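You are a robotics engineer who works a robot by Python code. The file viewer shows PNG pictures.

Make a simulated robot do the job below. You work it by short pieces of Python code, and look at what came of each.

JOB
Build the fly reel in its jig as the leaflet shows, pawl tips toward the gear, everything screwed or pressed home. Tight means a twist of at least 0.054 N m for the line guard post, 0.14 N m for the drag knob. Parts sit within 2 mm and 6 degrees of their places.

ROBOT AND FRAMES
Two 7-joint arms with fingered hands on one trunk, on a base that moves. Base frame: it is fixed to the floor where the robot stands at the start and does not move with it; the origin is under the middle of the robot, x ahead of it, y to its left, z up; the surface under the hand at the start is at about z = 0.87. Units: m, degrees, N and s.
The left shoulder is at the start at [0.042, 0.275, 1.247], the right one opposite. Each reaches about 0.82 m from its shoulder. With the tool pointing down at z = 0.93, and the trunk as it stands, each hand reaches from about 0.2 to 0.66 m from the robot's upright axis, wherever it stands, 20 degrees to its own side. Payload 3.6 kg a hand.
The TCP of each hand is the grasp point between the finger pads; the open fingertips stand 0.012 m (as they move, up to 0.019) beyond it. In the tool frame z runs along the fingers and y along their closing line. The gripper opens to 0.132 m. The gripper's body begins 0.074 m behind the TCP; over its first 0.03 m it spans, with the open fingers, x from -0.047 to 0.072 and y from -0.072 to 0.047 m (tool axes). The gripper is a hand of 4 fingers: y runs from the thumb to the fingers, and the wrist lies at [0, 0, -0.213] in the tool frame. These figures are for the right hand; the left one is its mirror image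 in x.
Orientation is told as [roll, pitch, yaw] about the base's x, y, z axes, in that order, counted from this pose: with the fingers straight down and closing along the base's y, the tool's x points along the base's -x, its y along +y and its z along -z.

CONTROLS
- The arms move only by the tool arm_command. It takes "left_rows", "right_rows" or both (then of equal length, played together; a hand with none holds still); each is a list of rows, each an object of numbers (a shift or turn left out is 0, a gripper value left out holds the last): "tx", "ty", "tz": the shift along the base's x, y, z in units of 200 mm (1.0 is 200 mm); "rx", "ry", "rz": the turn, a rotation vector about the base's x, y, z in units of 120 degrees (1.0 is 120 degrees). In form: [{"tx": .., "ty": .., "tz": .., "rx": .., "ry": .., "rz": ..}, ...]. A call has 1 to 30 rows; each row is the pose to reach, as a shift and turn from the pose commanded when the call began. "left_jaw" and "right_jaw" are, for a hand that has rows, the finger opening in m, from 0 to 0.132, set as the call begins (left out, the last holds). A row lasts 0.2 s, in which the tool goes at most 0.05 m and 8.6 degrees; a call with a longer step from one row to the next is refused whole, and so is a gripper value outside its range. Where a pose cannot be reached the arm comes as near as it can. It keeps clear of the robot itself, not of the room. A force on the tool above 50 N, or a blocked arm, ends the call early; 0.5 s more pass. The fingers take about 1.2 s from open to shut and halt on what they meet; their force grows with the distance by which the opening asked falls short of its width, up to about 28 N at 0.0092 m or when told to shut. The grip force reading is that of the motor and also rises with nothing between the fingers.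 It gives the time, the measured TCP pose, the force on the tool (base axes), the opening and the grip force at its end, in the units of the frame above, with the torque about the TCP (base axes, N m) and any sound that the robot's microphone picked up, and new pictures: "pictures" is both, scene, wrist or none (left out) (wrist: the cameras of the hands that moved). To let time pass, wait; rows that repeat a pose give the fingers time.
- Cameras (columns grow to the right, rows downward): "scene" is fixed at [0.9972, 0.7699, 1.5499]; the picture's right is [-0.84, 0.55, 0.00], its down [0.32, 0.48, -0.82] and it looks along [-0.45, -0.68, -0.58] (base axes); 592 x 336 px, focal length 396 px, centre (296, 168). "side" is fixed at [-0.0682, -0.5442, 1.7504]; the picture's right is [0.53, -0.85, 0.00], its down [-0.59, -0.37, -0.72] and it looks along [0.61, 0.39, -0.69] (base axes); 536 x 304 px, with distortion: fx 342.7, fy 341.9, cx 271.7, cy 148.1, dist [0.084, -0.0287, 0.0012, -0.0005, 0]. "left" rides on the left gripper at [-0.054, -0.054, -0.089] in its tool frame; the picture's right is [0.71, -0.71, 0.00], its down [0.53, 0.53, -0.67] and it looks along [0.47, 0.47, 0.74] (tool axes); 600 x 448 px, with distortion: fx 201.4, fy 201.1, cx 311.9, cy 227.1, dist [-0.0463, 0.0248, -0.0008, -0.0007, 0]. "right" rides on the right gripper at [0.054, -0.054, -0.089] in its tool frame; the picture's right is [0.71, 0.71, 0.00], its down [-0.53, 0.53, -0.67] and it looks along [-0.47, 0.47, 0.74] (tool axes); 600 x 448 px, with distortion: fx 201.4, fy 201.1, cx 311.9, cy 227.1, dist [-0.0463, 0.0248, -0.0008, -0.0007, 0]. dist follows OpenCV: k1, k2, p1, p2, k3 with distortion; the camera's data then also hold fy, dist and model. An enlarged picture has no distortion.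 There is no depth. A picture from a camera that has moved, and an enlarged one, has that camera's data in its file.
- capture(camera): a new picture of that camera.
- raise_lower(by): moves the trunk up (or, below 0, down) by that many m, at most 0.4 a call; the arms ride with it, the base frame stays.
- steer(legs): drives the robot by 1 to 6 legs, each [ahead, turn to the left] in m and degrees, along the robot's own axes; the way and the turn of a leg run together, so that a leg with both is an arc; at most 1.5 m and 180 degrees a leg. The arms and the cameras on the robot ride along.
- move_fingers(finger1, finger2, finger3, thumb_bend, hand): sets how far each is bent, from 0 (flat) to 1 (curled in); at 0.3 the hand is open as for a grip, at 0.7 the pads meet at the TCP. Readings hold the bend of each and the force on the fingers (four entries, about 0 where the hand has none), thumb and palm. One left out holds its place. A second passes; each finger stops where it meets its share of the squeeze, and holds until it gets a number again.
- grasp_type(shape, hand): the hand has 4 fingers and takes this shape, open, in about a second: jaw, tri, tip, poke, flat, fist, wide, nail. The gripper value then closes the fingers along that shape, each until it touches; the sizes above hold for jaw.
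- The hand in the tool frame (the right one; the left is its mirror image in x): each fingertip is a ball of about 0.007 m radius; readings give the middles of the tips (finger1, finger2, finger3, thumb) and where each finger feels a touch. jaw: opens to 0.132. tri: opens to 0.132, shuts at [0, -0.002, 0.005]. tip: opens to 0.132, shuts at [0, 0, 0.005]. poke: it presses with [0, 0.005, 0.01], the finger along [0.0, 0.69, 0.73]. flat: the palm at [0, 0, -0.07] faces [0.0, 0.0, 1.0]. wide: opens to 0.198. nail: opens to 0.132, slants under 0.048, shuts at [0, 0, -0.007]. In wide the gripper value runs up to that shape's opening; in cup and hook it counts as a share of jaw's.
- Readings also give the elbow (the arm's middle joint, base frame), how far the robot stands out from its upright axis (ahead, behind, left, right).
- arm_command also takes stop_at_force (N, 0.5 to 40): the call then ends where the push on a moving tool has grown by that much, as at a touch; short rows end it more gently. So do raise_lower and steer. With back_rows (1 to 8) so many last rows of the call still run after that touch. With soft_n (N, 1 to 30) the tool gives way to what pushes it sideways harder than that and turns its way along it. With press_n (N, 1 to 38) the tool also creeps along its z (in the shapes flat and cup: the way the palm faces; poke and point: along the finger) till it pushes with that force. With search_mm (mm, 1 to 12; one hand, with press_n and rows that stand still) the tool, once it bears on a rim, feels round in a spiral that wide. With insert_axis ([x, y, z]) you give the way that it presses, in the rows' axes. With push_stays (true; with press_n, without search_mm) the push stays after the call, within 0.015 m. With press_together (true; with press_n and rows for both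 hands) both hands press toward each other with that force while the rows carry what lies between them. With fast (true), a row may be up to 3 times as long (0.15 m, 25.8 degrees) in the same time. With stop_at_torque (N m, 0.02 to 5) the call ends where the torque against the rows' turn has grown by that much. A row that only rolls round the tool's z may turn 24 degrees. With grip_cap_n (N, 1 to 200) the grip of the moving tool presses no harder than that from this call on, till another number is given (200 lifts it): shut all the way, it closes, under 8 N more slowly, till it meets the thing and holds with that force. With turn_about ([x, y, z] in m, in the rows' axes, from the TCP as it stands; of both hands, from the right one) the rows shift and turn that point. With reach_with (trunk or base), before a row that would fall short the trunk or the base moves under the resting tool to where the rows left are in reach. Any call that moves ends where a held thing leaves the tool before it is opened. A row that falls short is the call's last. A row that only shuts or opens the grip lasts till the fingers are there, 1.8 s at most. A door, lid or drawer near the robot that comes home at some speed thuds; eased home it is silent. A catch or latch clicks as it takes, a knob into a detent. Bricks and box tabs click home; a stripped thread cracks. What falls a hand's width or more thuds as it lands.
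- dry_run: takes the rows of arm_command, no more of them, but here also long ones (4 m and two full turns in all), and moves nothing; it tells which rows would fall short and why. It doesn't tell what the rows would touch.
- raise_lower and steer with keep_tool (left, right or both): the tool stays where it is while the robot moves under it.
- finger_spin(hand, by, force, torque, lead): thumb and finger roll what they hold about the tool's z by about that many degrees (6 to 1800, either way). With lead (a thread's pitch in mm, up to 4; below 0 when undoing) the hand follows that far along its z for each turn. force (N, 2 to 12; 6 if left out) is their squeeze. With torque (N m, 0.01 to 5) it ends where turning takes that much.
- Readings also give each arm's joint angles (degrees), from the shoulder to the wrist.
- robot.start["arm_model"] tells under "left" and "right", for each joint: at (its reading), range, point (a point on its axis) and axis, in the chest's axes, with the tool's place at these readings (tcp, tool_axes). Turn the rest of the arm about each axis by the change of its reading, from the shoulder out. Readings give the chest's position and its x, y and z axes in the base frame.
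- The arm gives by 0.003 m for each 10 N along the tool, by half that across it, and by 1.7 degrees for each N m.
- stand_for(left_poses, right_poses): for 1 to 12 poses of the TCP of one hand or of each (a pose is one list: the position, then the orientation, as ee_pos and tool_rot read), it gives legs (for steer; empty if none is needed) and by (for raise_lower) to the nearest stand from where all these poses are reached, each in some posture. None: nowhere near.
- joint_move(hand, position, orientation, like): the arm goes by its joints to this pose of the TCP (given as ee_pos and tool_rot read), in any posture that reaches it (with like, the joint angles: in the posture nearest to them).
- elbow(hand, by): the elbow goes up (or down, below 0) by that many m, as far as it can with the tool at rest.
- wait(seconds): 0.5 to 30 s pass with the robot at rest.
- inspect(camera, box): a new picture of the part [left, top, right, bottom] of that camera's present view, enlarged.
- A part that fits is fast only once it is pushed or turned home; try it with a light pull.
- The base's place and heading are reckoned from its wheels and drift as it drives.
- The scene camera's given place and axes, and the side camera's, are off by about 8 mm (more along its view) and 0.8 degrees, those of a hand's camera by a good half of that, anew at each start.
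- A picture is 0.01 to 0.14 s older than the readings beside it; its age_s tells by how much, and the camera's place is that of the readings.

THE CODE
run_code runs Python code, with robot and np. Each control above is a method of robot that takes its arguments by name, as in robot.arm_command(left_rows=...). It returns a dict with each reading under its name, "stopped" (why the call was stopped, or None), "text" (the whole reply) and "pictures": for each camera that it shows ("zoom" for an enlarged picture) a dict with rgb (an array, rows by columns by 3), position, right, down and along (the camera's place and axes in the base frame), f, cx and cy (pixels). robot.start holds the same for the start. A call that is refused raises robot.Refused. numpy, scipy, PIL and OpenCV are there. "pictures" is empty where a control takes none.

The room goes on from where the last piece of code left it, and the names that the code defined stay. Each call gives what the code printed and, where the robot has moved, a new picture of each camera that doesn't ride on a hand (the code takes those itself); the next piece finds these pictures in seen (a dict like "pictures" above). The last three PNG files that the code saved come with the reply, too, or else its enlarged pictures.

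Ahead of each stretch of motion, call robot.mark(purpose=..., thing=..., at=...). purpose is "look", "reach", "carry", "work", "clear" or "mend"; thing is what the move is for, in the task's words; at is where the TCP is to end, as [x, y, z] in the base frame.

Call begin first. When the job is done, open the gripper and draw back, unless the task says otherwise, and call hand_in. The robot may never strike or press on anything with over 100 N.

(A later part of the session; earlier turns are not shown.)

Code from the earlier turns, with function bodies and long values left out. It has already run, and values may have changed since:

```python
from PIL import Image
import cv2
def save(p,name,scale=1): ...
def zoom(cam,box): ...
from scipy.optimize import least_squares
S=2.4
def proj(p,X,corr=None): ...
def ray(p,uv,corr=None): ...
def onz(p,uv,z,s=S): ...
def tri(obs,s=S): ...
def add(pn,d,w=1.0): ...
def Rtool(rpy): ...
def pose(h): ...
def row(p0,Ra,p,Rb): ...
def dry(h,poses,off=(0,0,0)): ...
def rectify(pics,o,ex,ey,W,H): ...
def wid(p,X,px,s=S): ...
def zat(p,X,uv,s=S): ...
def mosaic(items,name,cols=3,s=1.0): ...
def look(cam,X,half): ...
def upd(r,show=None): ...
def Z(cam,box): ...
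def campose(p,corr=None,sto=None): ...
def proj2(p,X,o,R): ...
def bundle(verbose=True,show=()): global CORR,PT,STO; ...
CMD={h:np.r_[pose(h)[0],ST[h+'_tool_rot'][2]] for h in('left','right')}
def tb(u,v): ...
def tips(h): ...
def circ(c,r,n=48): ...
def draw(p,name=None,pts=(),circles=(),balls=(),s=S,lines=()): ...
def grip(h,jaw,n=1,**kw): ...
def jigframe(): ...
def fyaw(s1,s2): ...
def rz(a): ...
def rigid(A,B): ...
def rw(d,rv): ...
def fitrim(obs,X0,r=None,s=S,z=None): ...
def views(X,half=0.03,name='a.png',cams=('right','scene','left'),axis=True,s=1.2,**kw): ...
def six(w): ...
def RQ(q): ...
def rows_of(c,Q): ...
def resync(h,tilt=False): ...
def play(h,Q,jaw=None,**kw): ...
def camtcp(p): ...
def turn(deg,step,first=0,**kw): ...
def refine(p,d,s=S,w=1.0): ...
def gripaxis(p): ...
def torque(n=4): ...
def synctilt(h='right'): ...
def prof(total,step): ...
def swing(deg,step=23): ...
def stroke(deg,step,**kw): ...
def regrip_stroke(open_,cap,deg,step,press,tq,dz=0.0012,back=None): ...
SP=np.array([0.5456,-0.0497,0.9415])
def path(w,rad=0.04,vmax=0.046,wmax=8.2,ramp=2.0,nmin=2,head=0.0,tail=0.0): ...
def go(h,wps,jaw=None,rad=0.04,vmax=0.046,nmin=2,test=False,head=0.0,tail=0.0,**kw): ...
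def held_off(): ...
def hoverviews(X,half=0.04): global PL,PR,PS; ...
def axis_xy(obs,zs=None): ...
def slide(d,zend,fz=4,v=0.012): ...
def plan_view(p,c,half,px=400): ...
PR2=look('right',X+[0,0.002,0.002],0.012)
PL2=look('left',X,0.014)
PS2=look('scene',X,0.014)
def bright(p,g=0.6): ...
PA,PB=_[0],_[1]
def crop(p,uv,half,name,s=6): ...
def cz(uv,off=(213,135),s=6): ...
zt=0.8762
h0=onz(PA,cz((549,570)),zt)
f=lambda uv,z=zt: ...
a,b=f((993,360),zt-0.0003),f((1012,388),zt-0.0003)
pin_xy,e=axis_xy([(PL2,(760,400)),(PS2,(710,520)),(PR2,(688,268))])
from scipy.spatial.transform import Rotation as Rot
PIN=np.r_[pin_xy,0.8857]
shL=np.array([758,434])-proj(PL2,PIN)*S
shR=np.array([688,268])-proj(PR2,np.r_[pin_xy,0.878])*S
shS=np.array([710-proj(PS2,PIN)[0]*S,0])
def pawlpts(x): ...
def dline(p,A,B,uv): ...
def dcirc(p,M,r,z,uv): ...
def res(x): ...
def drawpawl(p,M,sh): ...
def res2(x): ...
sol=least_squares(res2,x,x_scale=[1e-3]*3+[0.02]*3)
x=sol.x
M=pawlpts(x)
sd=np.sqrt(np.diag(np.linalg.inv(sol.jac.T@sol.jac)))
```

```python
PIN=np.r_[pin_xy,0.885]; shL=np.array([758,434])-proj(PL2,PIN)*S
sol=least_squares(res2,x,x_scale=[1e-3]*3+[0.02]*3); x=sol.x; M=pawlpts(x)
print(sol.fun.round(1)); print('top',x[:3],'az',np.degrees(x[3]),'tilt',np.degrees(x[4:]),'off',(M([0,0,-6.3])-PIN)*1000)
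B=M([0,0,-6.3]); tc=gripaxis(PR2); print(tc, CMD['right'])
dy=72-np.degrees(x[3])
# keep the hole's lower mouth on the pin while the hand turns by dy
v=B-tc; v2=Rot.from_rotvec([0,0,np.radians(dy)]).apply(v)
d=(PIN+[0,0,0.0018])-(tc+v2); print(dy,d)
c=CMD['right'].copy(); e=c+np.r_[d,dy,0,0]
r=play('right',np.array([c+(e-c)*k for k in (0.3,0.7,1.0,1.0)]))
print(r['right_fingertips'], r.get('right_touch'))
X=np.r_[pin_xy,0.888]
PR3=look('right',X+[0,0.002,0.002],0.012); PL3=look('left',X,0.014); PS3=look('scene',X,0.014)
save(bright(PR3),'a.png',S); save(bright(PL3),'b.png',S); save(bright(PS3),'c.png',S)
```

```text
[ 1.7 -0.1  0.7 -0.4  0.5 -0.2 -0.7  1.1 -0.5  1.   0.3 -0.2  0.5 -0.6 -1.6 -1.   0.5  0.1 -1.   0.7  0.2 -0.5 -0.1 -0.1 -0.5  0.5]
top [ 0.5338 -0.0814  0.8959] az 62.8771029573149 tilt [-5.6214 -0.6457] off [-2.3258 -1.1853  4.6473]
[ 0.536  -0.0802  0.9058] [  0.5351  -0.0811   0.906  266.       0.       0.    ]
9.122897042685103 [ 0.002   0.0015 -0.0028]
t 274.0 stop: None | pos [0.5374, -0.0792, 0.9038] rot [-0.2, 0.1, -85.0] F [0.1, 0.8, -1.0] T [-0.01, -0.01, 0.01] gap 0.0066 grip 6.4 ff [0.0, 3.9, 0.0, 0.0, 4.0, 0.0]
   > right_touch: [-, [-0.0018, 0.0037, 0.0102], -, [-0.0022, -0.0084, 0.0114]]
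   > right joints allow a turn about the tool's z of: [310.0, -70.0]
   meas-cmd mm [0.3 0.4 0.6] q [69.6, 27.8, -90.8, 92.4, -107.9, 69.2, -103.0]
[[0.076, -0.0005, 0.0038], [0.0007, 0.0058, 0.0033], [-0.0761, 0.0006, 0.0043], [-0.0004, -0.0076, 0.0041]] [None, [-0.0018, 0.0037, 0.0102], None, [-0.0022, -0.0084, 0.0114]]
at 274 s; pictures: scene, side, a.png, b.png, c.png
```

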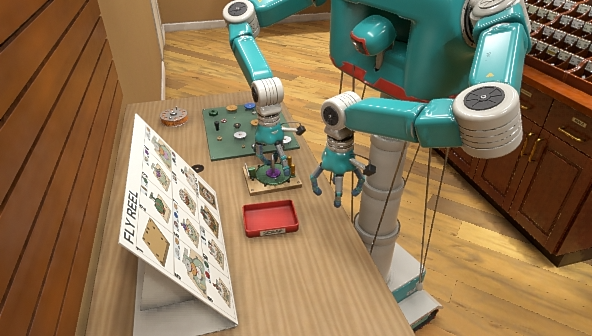

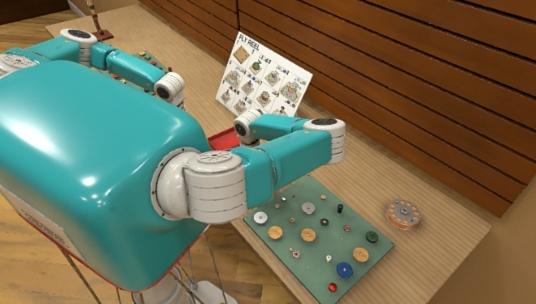

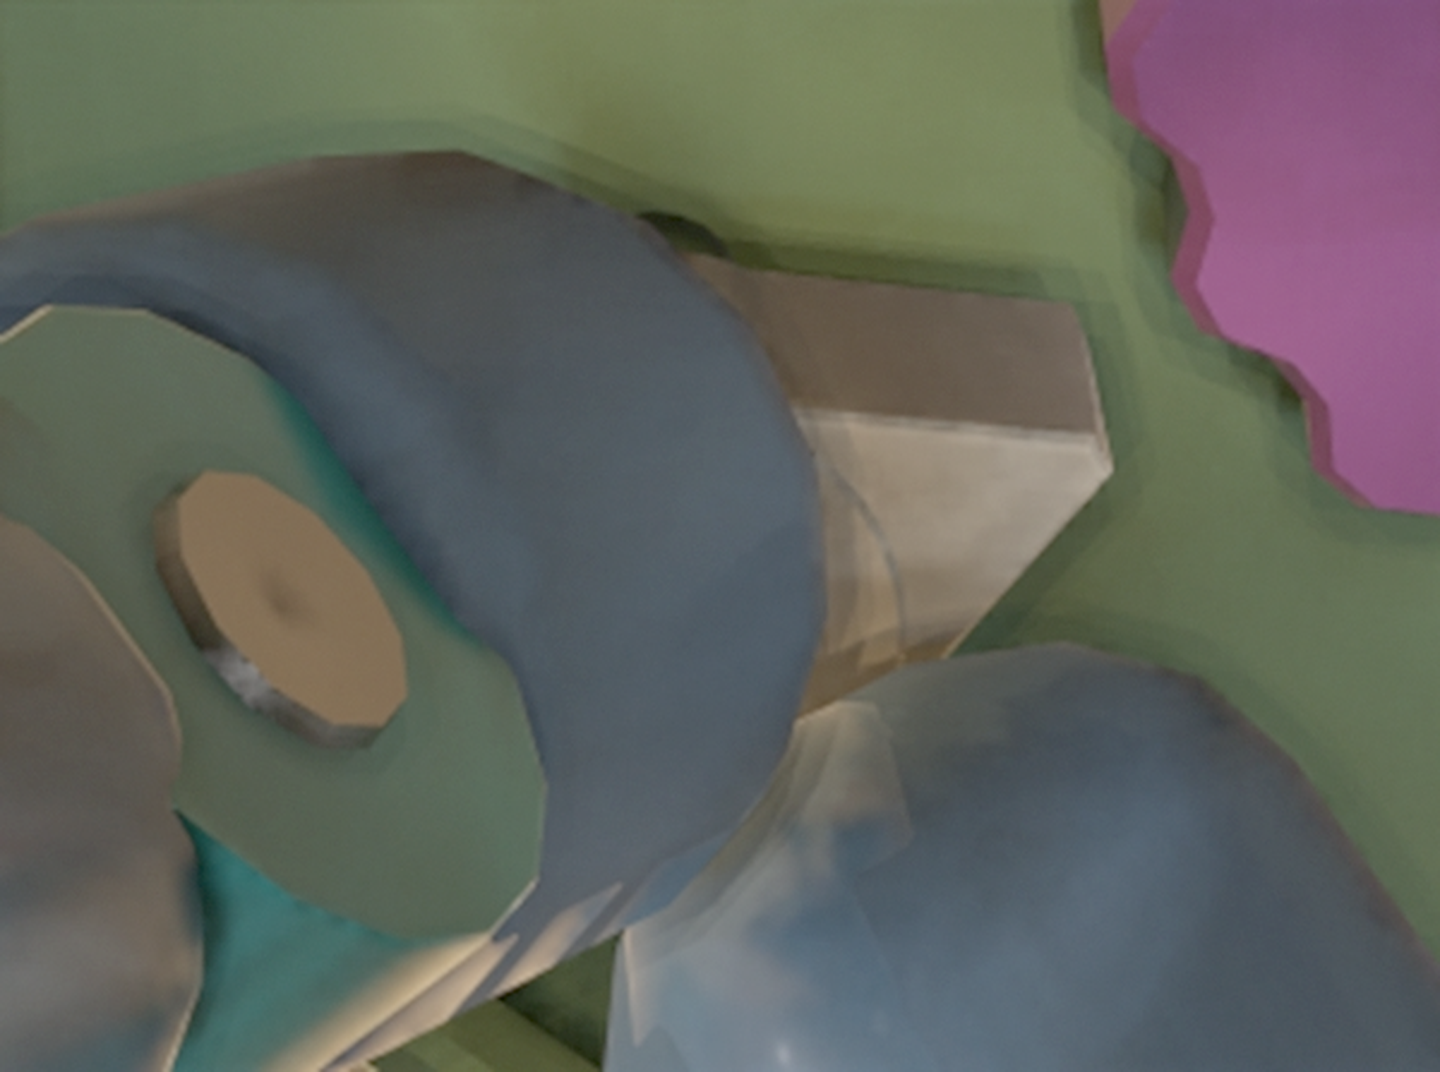

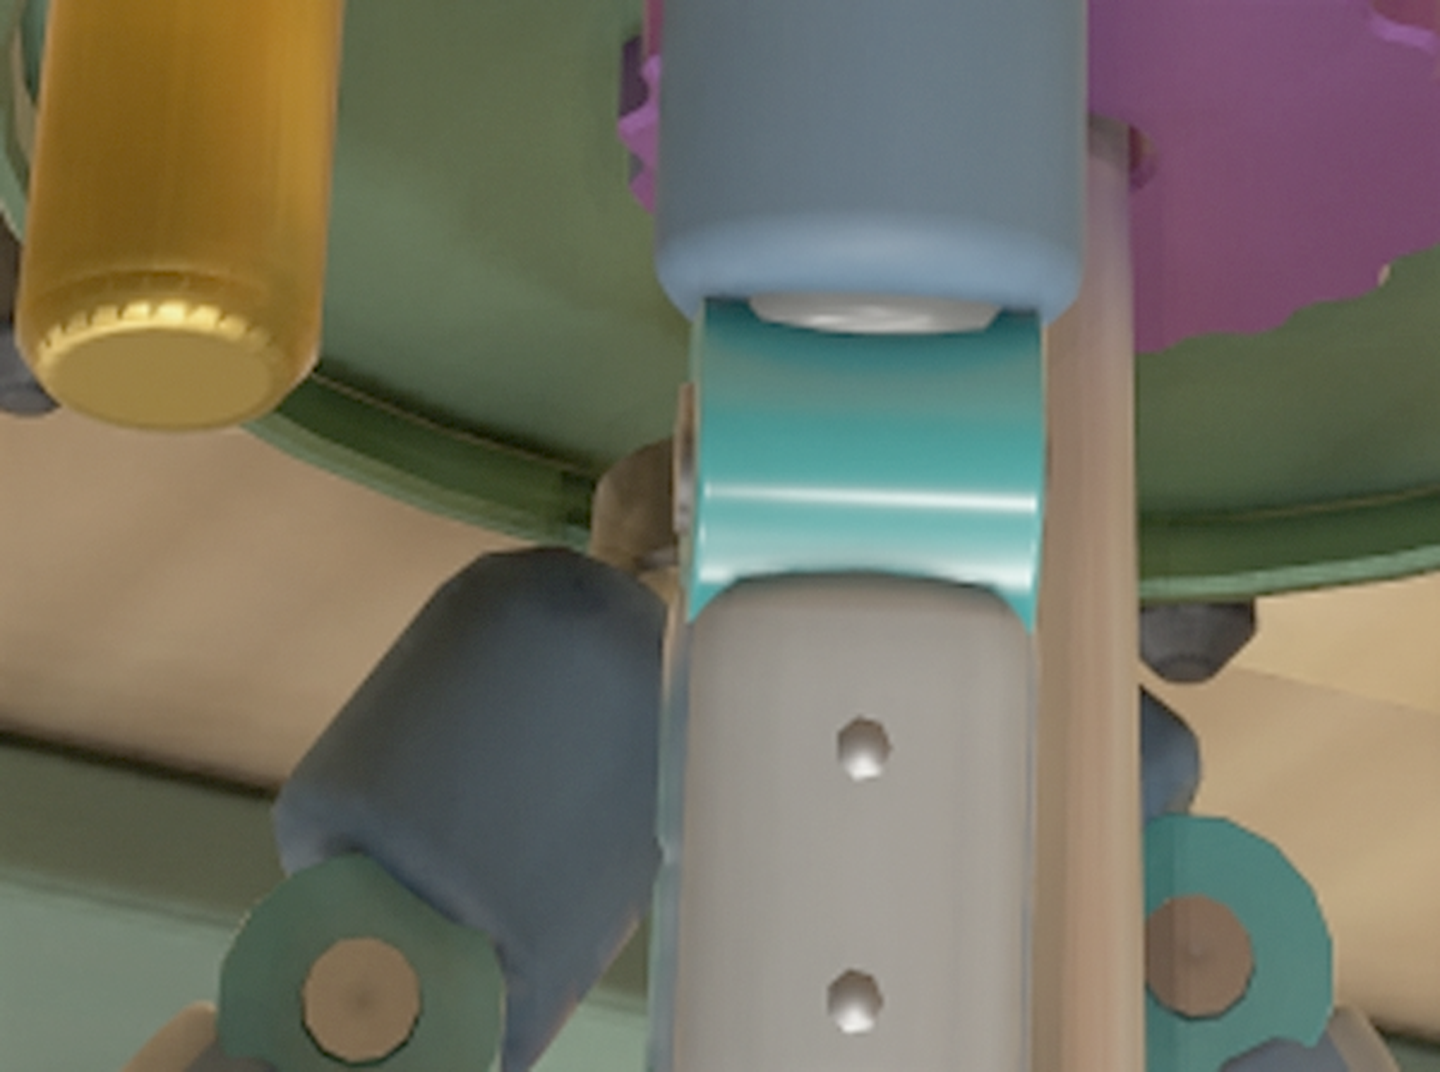

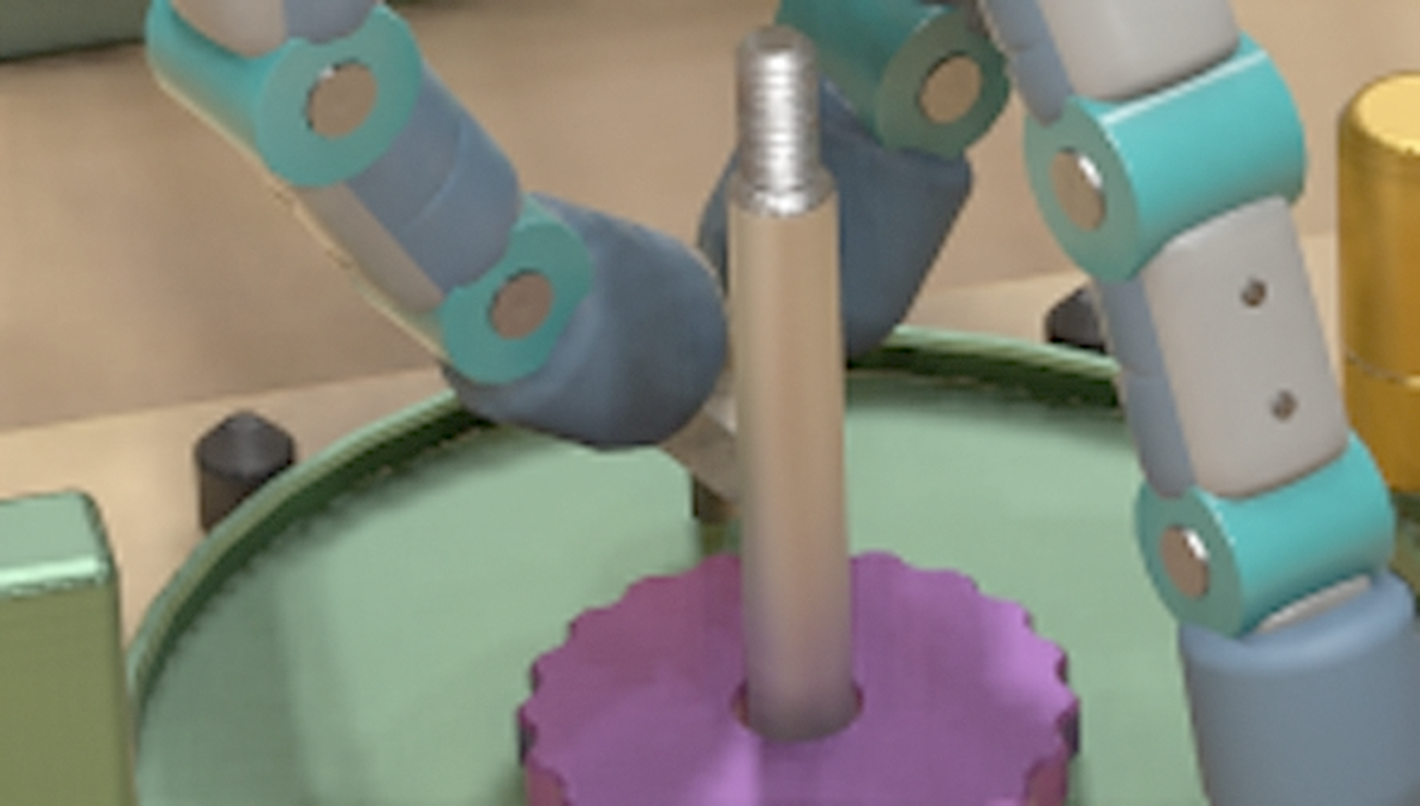

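```python
o2,R2=campose(PR2); o3,R3=campose(PR3)
pin2=onz(PR2,(688,268),0.878); pin3=onz(PR3,(658,267),0.878)
Bc=R2.T@(B+(pin2-np.r_[pin_xy,0.878])-o2); B3=o3+R3@Bc
print('right: off',(B3-pin3)*1000)
# scene: flank lines
tipc=R2.T@(M([11.4,0,-6])+(pin2-np.r_[pin_xy,0.878])-o2); t3=o3+R3@tipc; print(np.degrees(np.arctan2(*(t3-B3)[1::-1])))
def M3(q): 
    Y=M(q)+(pin2-np.r_[pin_xy,0.878]); return ((Y-o2)@R2)@R3.T+o3-(pin3-np.r_[pin_xy,0.878])
shS3=np.array([718-proj(PS3,PIN)[0]*S,0]); shL3=np.array([758-28,434+41])-proj(PL3,PIN)*S; shR3=np.array([658,267])-proj(PR3,np.r_[pin_xy,0.878])*S
mosaic([drawpawl(PR3,M3,shR3)[150:850,450:1150],cv2.resize(drawpawl(PL3,M3,shL3)[350:700,500:850],None,fx=2,fy=2),cv2.resize(drawpawl(PS3,M3,shS3)[250:600,550:900],None,fx=2,fy=2)],'a.png',2)
```

```text
right: off [-0.3383 -0.9647  8.3746]
71.70983231082315
at 274 s; pictures: a.png
```

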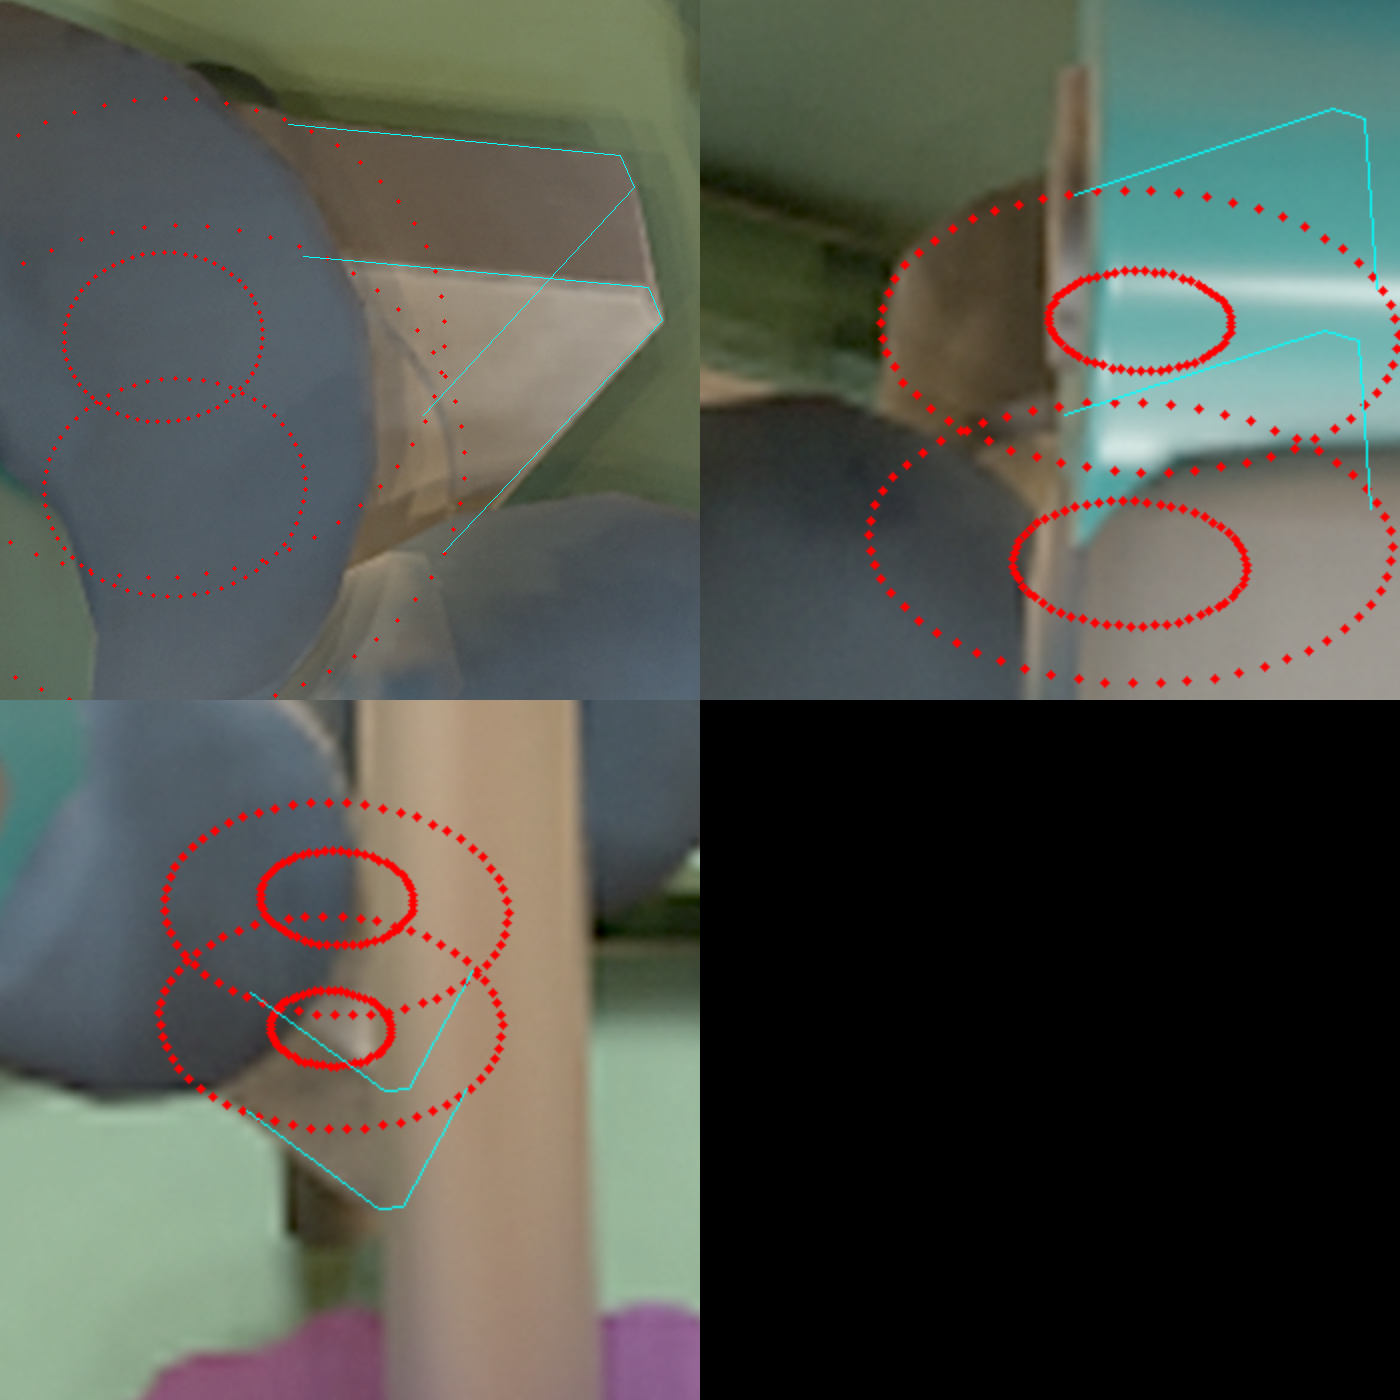

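```python
c=CMD['right'].copy(); c[:2]+=[0.0004,0.0006]
Q=[c+[0,0,-dz,0,0,0] for dz in (0.0003,0.001,0.002,0.003,0.0042,0.0055,0.007,0.0082)]
r=play('right',np.array(Q),stop_at_force=2.5)
print(r['right_fingertips'], r.get('right_touch'))
X=np.r_[pin_xy,0.884]
PR4=look('right',X+[0,0.002,0.002],0.014); PL4=look('left',X,0.014); PS4=look('scene',X,0.014)
save(bright(PR4),'a.png',S); mosaic([draw(bright(PL4),s=1.4),draw(bright(PS4),s=1.4)],'b.png',2)
```

```text
t 276.3 stop: stopped in row 8 (right hand): the force on the tool changed by as much as was asked; the commanded pose now lies on the row's line, as far along as the tool got | pos [0.5382, -0.0796, 0.8959] rot [-0.3, 0.1, -84.7] F [0.3, -0.9, 1.2] T [-0.03, 0.03, -0.02] gap 0.0068 grip 7.4 ff [0.1, 5.1, 0.1, 0.0, 5.9, 0.0]
   > right_touch: [-, [-0.0009, 0.0038, 0.0105], -, [-0.0015, -0.0082, 0.0111]]
   > right joints allow a turn about the tool's z of: [310.0, -70.0]
   > stopped in row 8 (right hand): the force on the tool changed by as much as was asked; the commanded pose now lies on the row's line, as far along as the tool got
   meas-cmd mm [0. 0. 0.] q [69.0, 27.1, -91.3, 91.1, -108.3, 68.6, -103.9]
[[0.076, -0.0005, 0.0038], [0.0007, 0.0058, 0.0033], [-0.0761, 0.0006, 0.0043], [-0.0004, -0.0076, 0.0041]] [None, [-0.0009, 0.0038, 0.0105], None, [-0.0015, -0.0082, 0.0111]]
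at 276 s; pictures: scene, side, a.png, b.png
```

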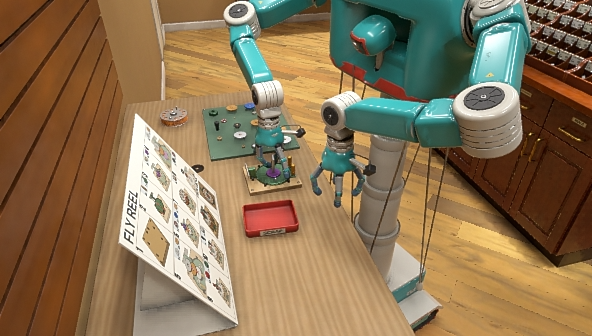

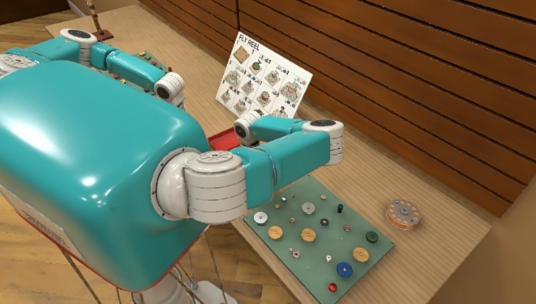

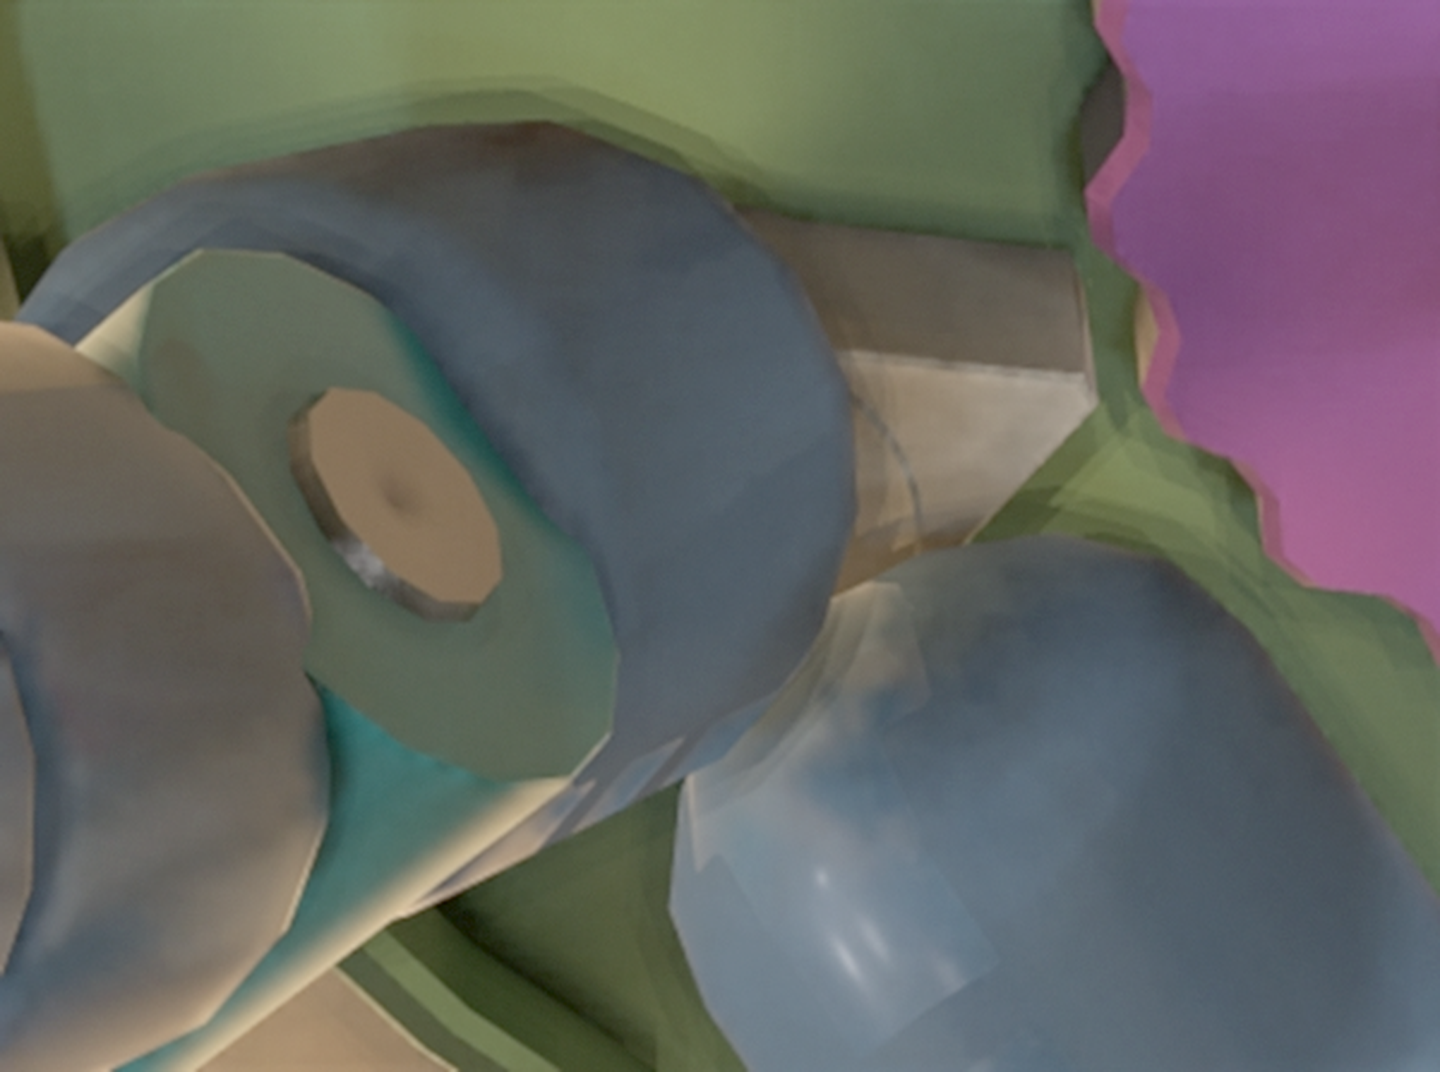

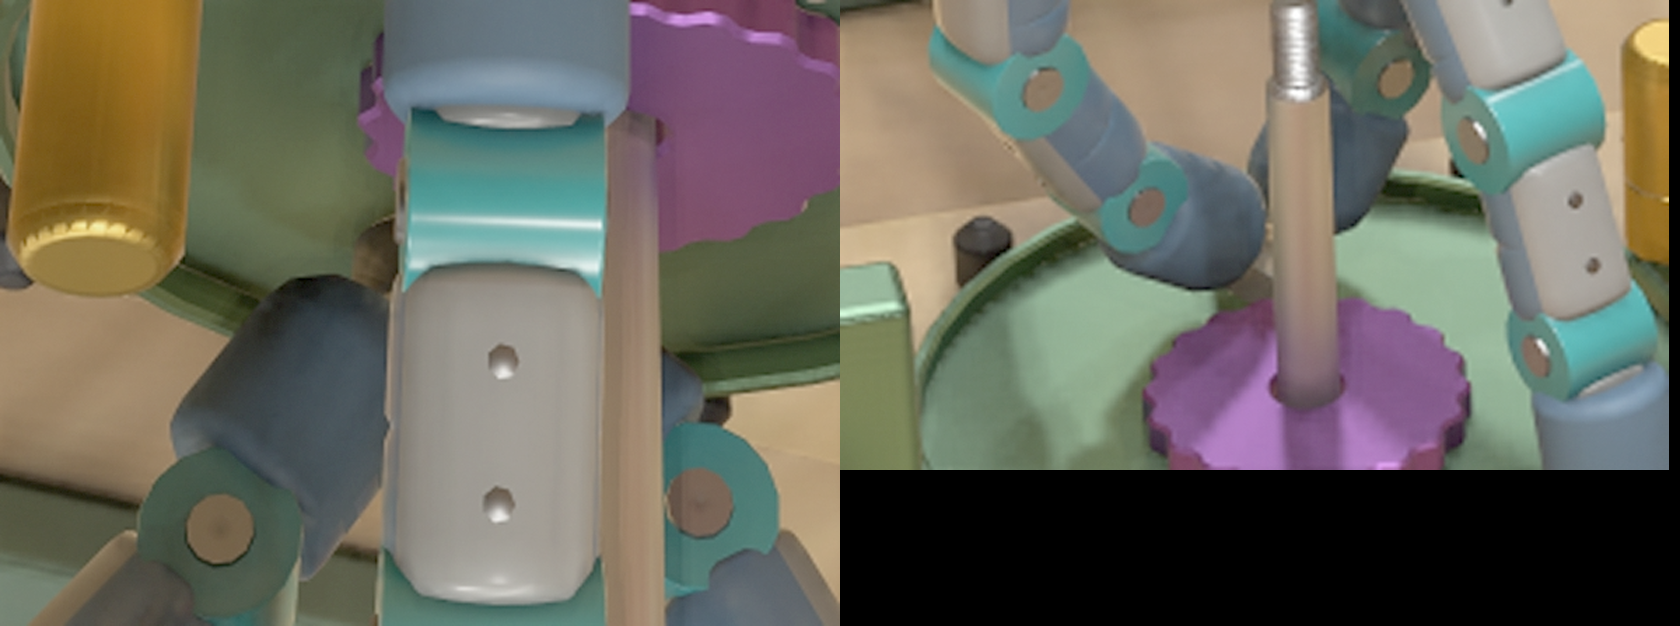

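```python
def az(a,b): return np.degrees(np.arctan2(b[1]-a[1],b[0]-a[0]))%360
zt=0.884
a1=az(onz(PR4,(840,349),zt),onz(PR4,(1083,373),zt)); a2=az(onz(PR4,(970,540),zt),onz(PR4,(1098,403),zt))
b1=az(onz(PA,cz((650,353)),0.876),onz(PA,cz((993,360)),0.876)); b2=az(onz(PA,cz((840,590)),0.876),onz(PA,cz((1012,388)),0.876))
print(a1,a2,(a1+a2)/2,b1,b2,(b1-360+b2)/2)
print(onz(PR4,(1090,388),zt),onz(PR4,(1074,249),0.8783))
```

```text
43.47709248503931 105.22507303472752 74.35108275988341 331.8118599599256 31.85445066047754 1.8331553102015619
[ 0.5397 -0.0692  0.884 ] [ 0.5393 -0.0691  0.8783]
at 276 s; pictures: none, as the robot has not moved
```

```python
robot.mark(purpose='clear',thing='pawl',at=[0.538,-0.08,0.91])
c=CMD['right'].copy()
r=play('right',np.array([c,c+[0,0,0.0003,0,0,0],c+[0,0,0.001,0,0,0],c+[0,0,0.003,0,0,0],c+[0,0,0.007,0,0,0],c+[0,0,0.012,0,0,0]]),jaw=0.024,grip_cap_n=200)
print(r['right_fingertips'])
X=np.r_[pin_xy,0.884]
PR5=look('right',X+[0.003,0.01,0],0.028); PL4=look('left',X,0.014); PS4=look('scene',X,0.014)
save(bright(PR5),'a.png',S); mosaic([draw(bright(PL4),s=1.4),draw(bright(PS4),s=1.4)],'b.png',2)
```

```text
t 278.6 stop: None | pos [0.5392, -0.0793, 0.9065] rot [-0.3, 0.2, -84.7] F [-0.8, -0.3, -0.1] T [0.01, 0.01, -0.01] gap 0.0236 grip 0.0 ff [0.1, 0.0, 0.0, 0.1, 0.0, 0.0]
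   > right joints allow a turn about the tool's z of: [310.0, -70.0]
   meas-cmd mm [ 1.   0.3 -1.4] q [70.0, 28.0, -90.6, 92.7, -107.4, 69.5, -103.5]
[[0.0959, 0.0002, -0.009], [0.0001, 0.0178, 0.0048], [-0.0954, -0.0003, -0.0094], [-0.0003, -0.0195, 0.0049]]
at 279 s; pictures: scene, side, a.png, b.png
```

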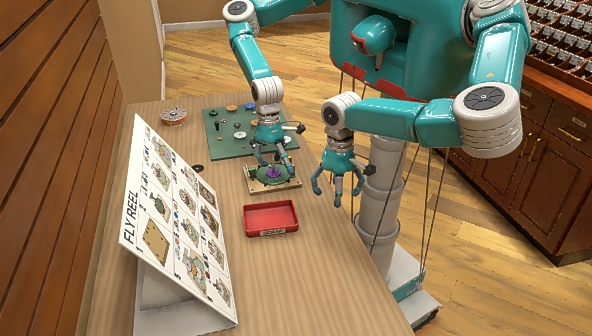

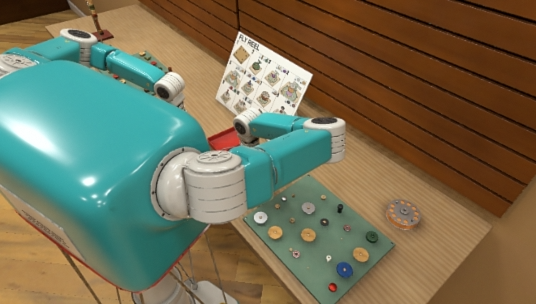

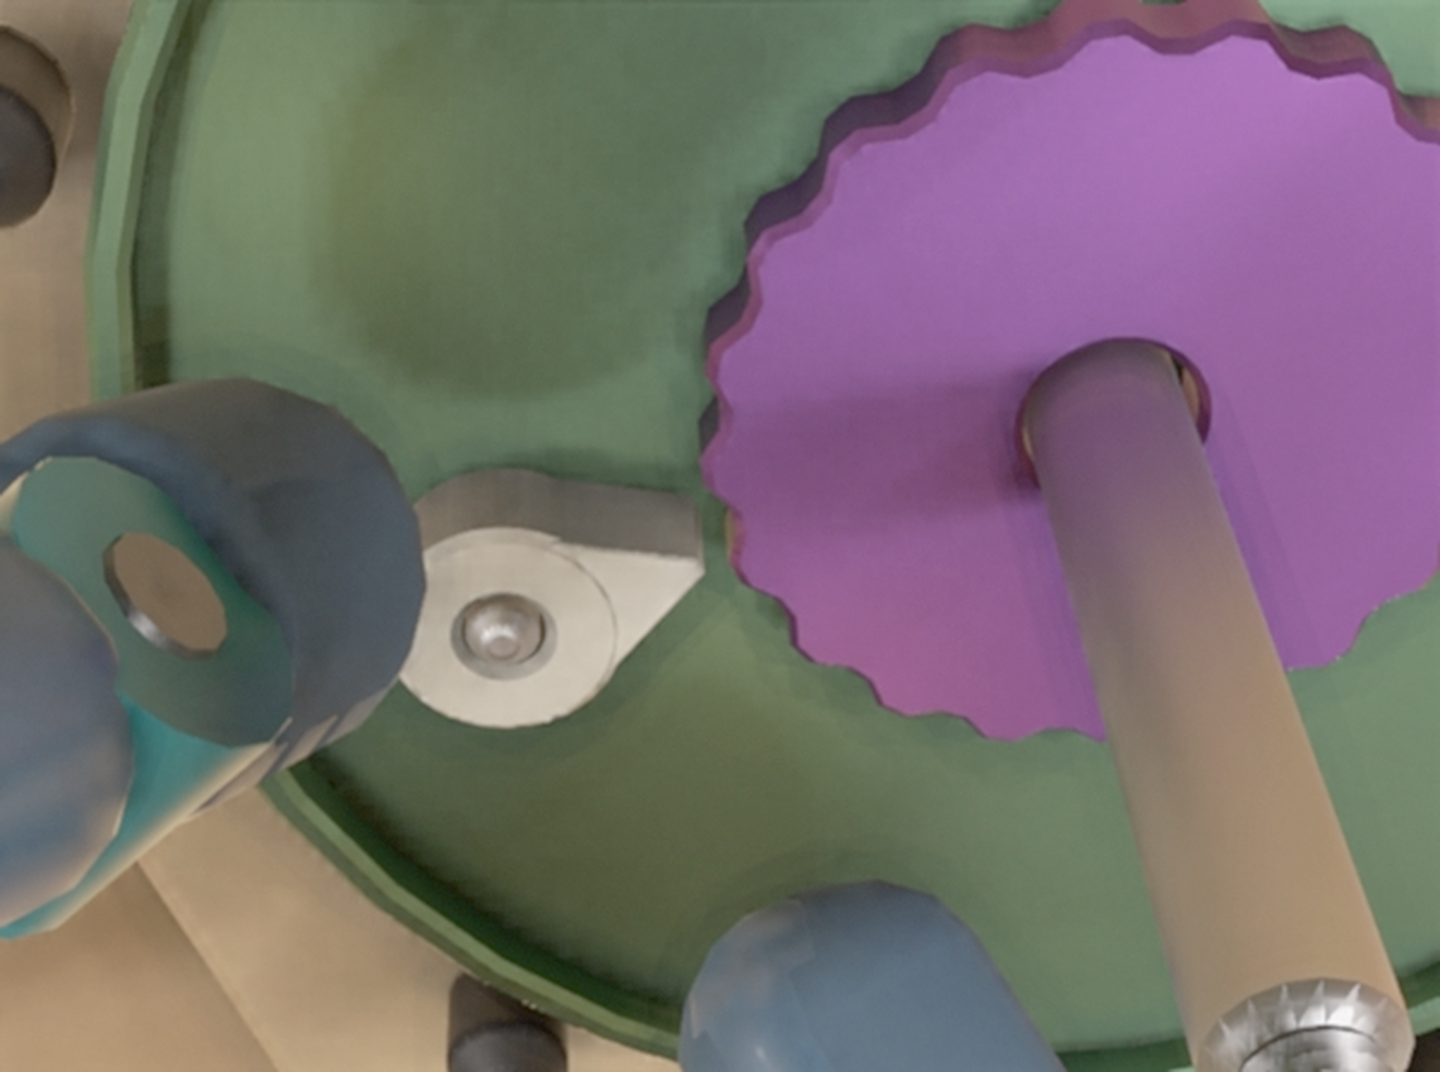

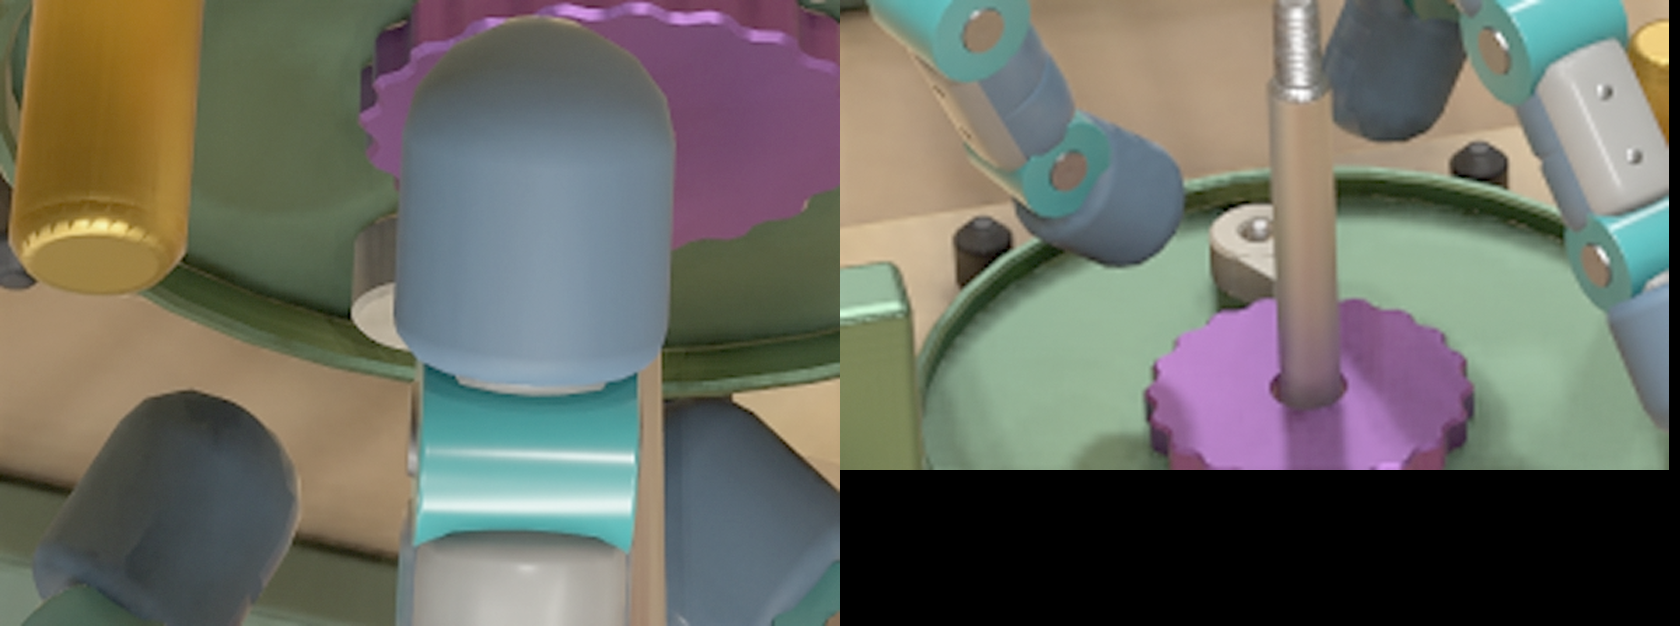

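```python
h=onz(PR5,(503,635),0.8843); t=onz(PR5,(700,563),0.884); s_=onz(PR5,(1113,422),0.883)
print(h,t,s_,az(h,t),az(h,s_),np.linalg.norm((s_-h)[:2]))
X=PT['pawl1']
for y in (173.4,-6.6,353.4):
    go('right',[[0.539,-0.08,0.965,275],[X[0]+0.01,X[1]+0.03,0.965,y],[X[0],X[1],0.905,y]],test=True)
# neighbours under the spare fingers
for y in (173.4,353.4):
    d=np.array([np.cos(np.radians(y)),np.sin(np.radians(y))])
    for k in ('cork1','cork2','cork3','blue','black','bear1','bear2','knob','cap','handle','post1','post2'):
        v=PT[k][:2]-X[:2]; print(k,'along',(v@d*1000).round(0),'lat',(np.cross(np.r_[d,0],np.r_[v,0])[2]*1000).round(0),'top',PT[k][2].round(4))
    break
```

```text
[ 0.5365 -0.0833  0.8843] [ 0.5398 -0.0724  0.884 ] [ 0.5469 -0.0512  0.883 ] 73.4371826662591 72.03397196223693 0.033774253728026386
17 every row is in reach
39 every row is in reach
14 right hand would fall short: row 11, 12, 13, 14 (row 11: joint 3, 7 at its end (1 is at the shoulder); short by 0.024 m and 5.0 degrees; another posture of the arm reaches the last pose; with reach_with the robot looks for a place from which the rows are in reach)
cork1 along 33.0 lat -162.0 top 0.8813
cork2 along -21.0 lat -82.0 top 0.8812
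cork3 along -62.0 lat 64.0 top 0.8812
blue along 5.0 lat 51.0 top 0.8813
black along -88.0 lat -70.0 top 0.8813
bear1 along 47.0 lat -76.0 top 0.8748
bear2 along -117.0 lat -8.0 top 0.8747
knob along -134.0 lat 62.0 top 0.8868
cap along 63.0 lat 51.0 top 0.8778
handle along -154.0 lat -56.0 top 0.9
post1 along 59.0 lat -28.0 top 0.9011
post2 along -75.0 lat -3.0 top 0.9011
at 279 s; pictures: scene, side
```

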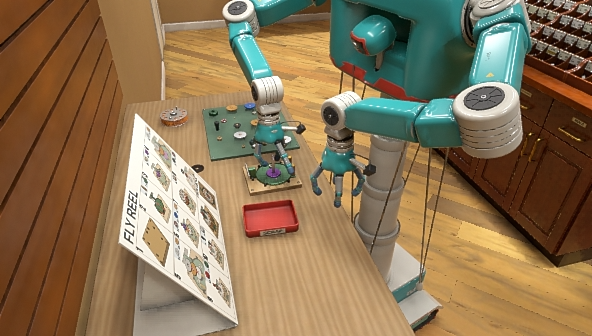

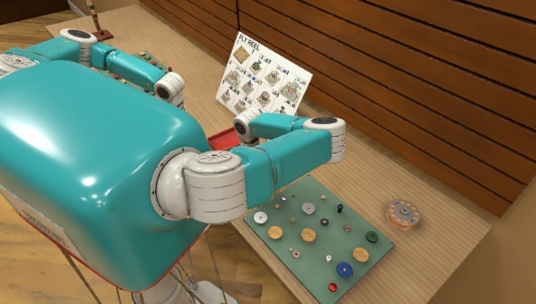

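```python
X=PT['pawl1']
robot.mark(purpose='reach',thing='pawl',at=[X[0],X[1],0.884])
c=CMD['right']
r=go('right',[[c[0],c[1],0.935,c[3]],[c[0]-0.004,c[1]-0.012,0.972,c[3]-12],[X[0]+0.012,X[1]+0.03,0.96,5],[X[0],X[1],0.93,-6.6],[X[0],X[1],0.896,-6.6]],rad=0.025,head=0.008,tail=0.004)
print(r['right_fingertips'])
PR=look('right',X+[0,0,0.002],0.025); PS=look('scene',X,0.03); PW=robot.capture(camera='right')['pictures']['right']
save(bright(PR,0.8),'a.png',S); mosaic([draw(bright(PS,0.8),s=1.4),cv2.resize(PW['rgb'],None,fx=1.4,fy=1.4)],'b.png',2)
```

```text
t 285.0 stop: None | pos [0.4419, -0.3457, 0.9602] rot [0.2, 0.0, 45.5] F [0.3, -0.1, 0.4] T [-0.03, -0.01, 0.0] gap 0.0236 grip 0.1 ff [0.0, 0.1, 0.0, 0.0, 0.0, 0.0]
   > right joints allow a turn about the tool's z of: [70.0, -280.0]
t 287.2 stop: None | pos [0.4114, -0.4228, 0.8942] rot [0.1, 0.2, -6.7] F [-0.6, -0.5, -0.4] T [-0.02, 0.02, -0.02] gap 0.0236 grip 0.0 ff [0.0, 0.0, 0.0, 0.1, 0.1, 0.0]
   > right joints allow a turn about the tool's z of: [30.0, -330.0]
   meas-cmd mm [-1.9  0.2 -1.8] q [20.9, 83.8, -60.5, 120.9, -117.8, 59.1, 145.1]
[[0.0959, 0.0002, -0.009], [0.0001, 0.0178, 0.0048], [-0.0954, -0.0003, -0.0094], [-0.0003, -0.0195, 0.0049]]
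at 287 s; pictures: scene, side, a.png, b.png
```

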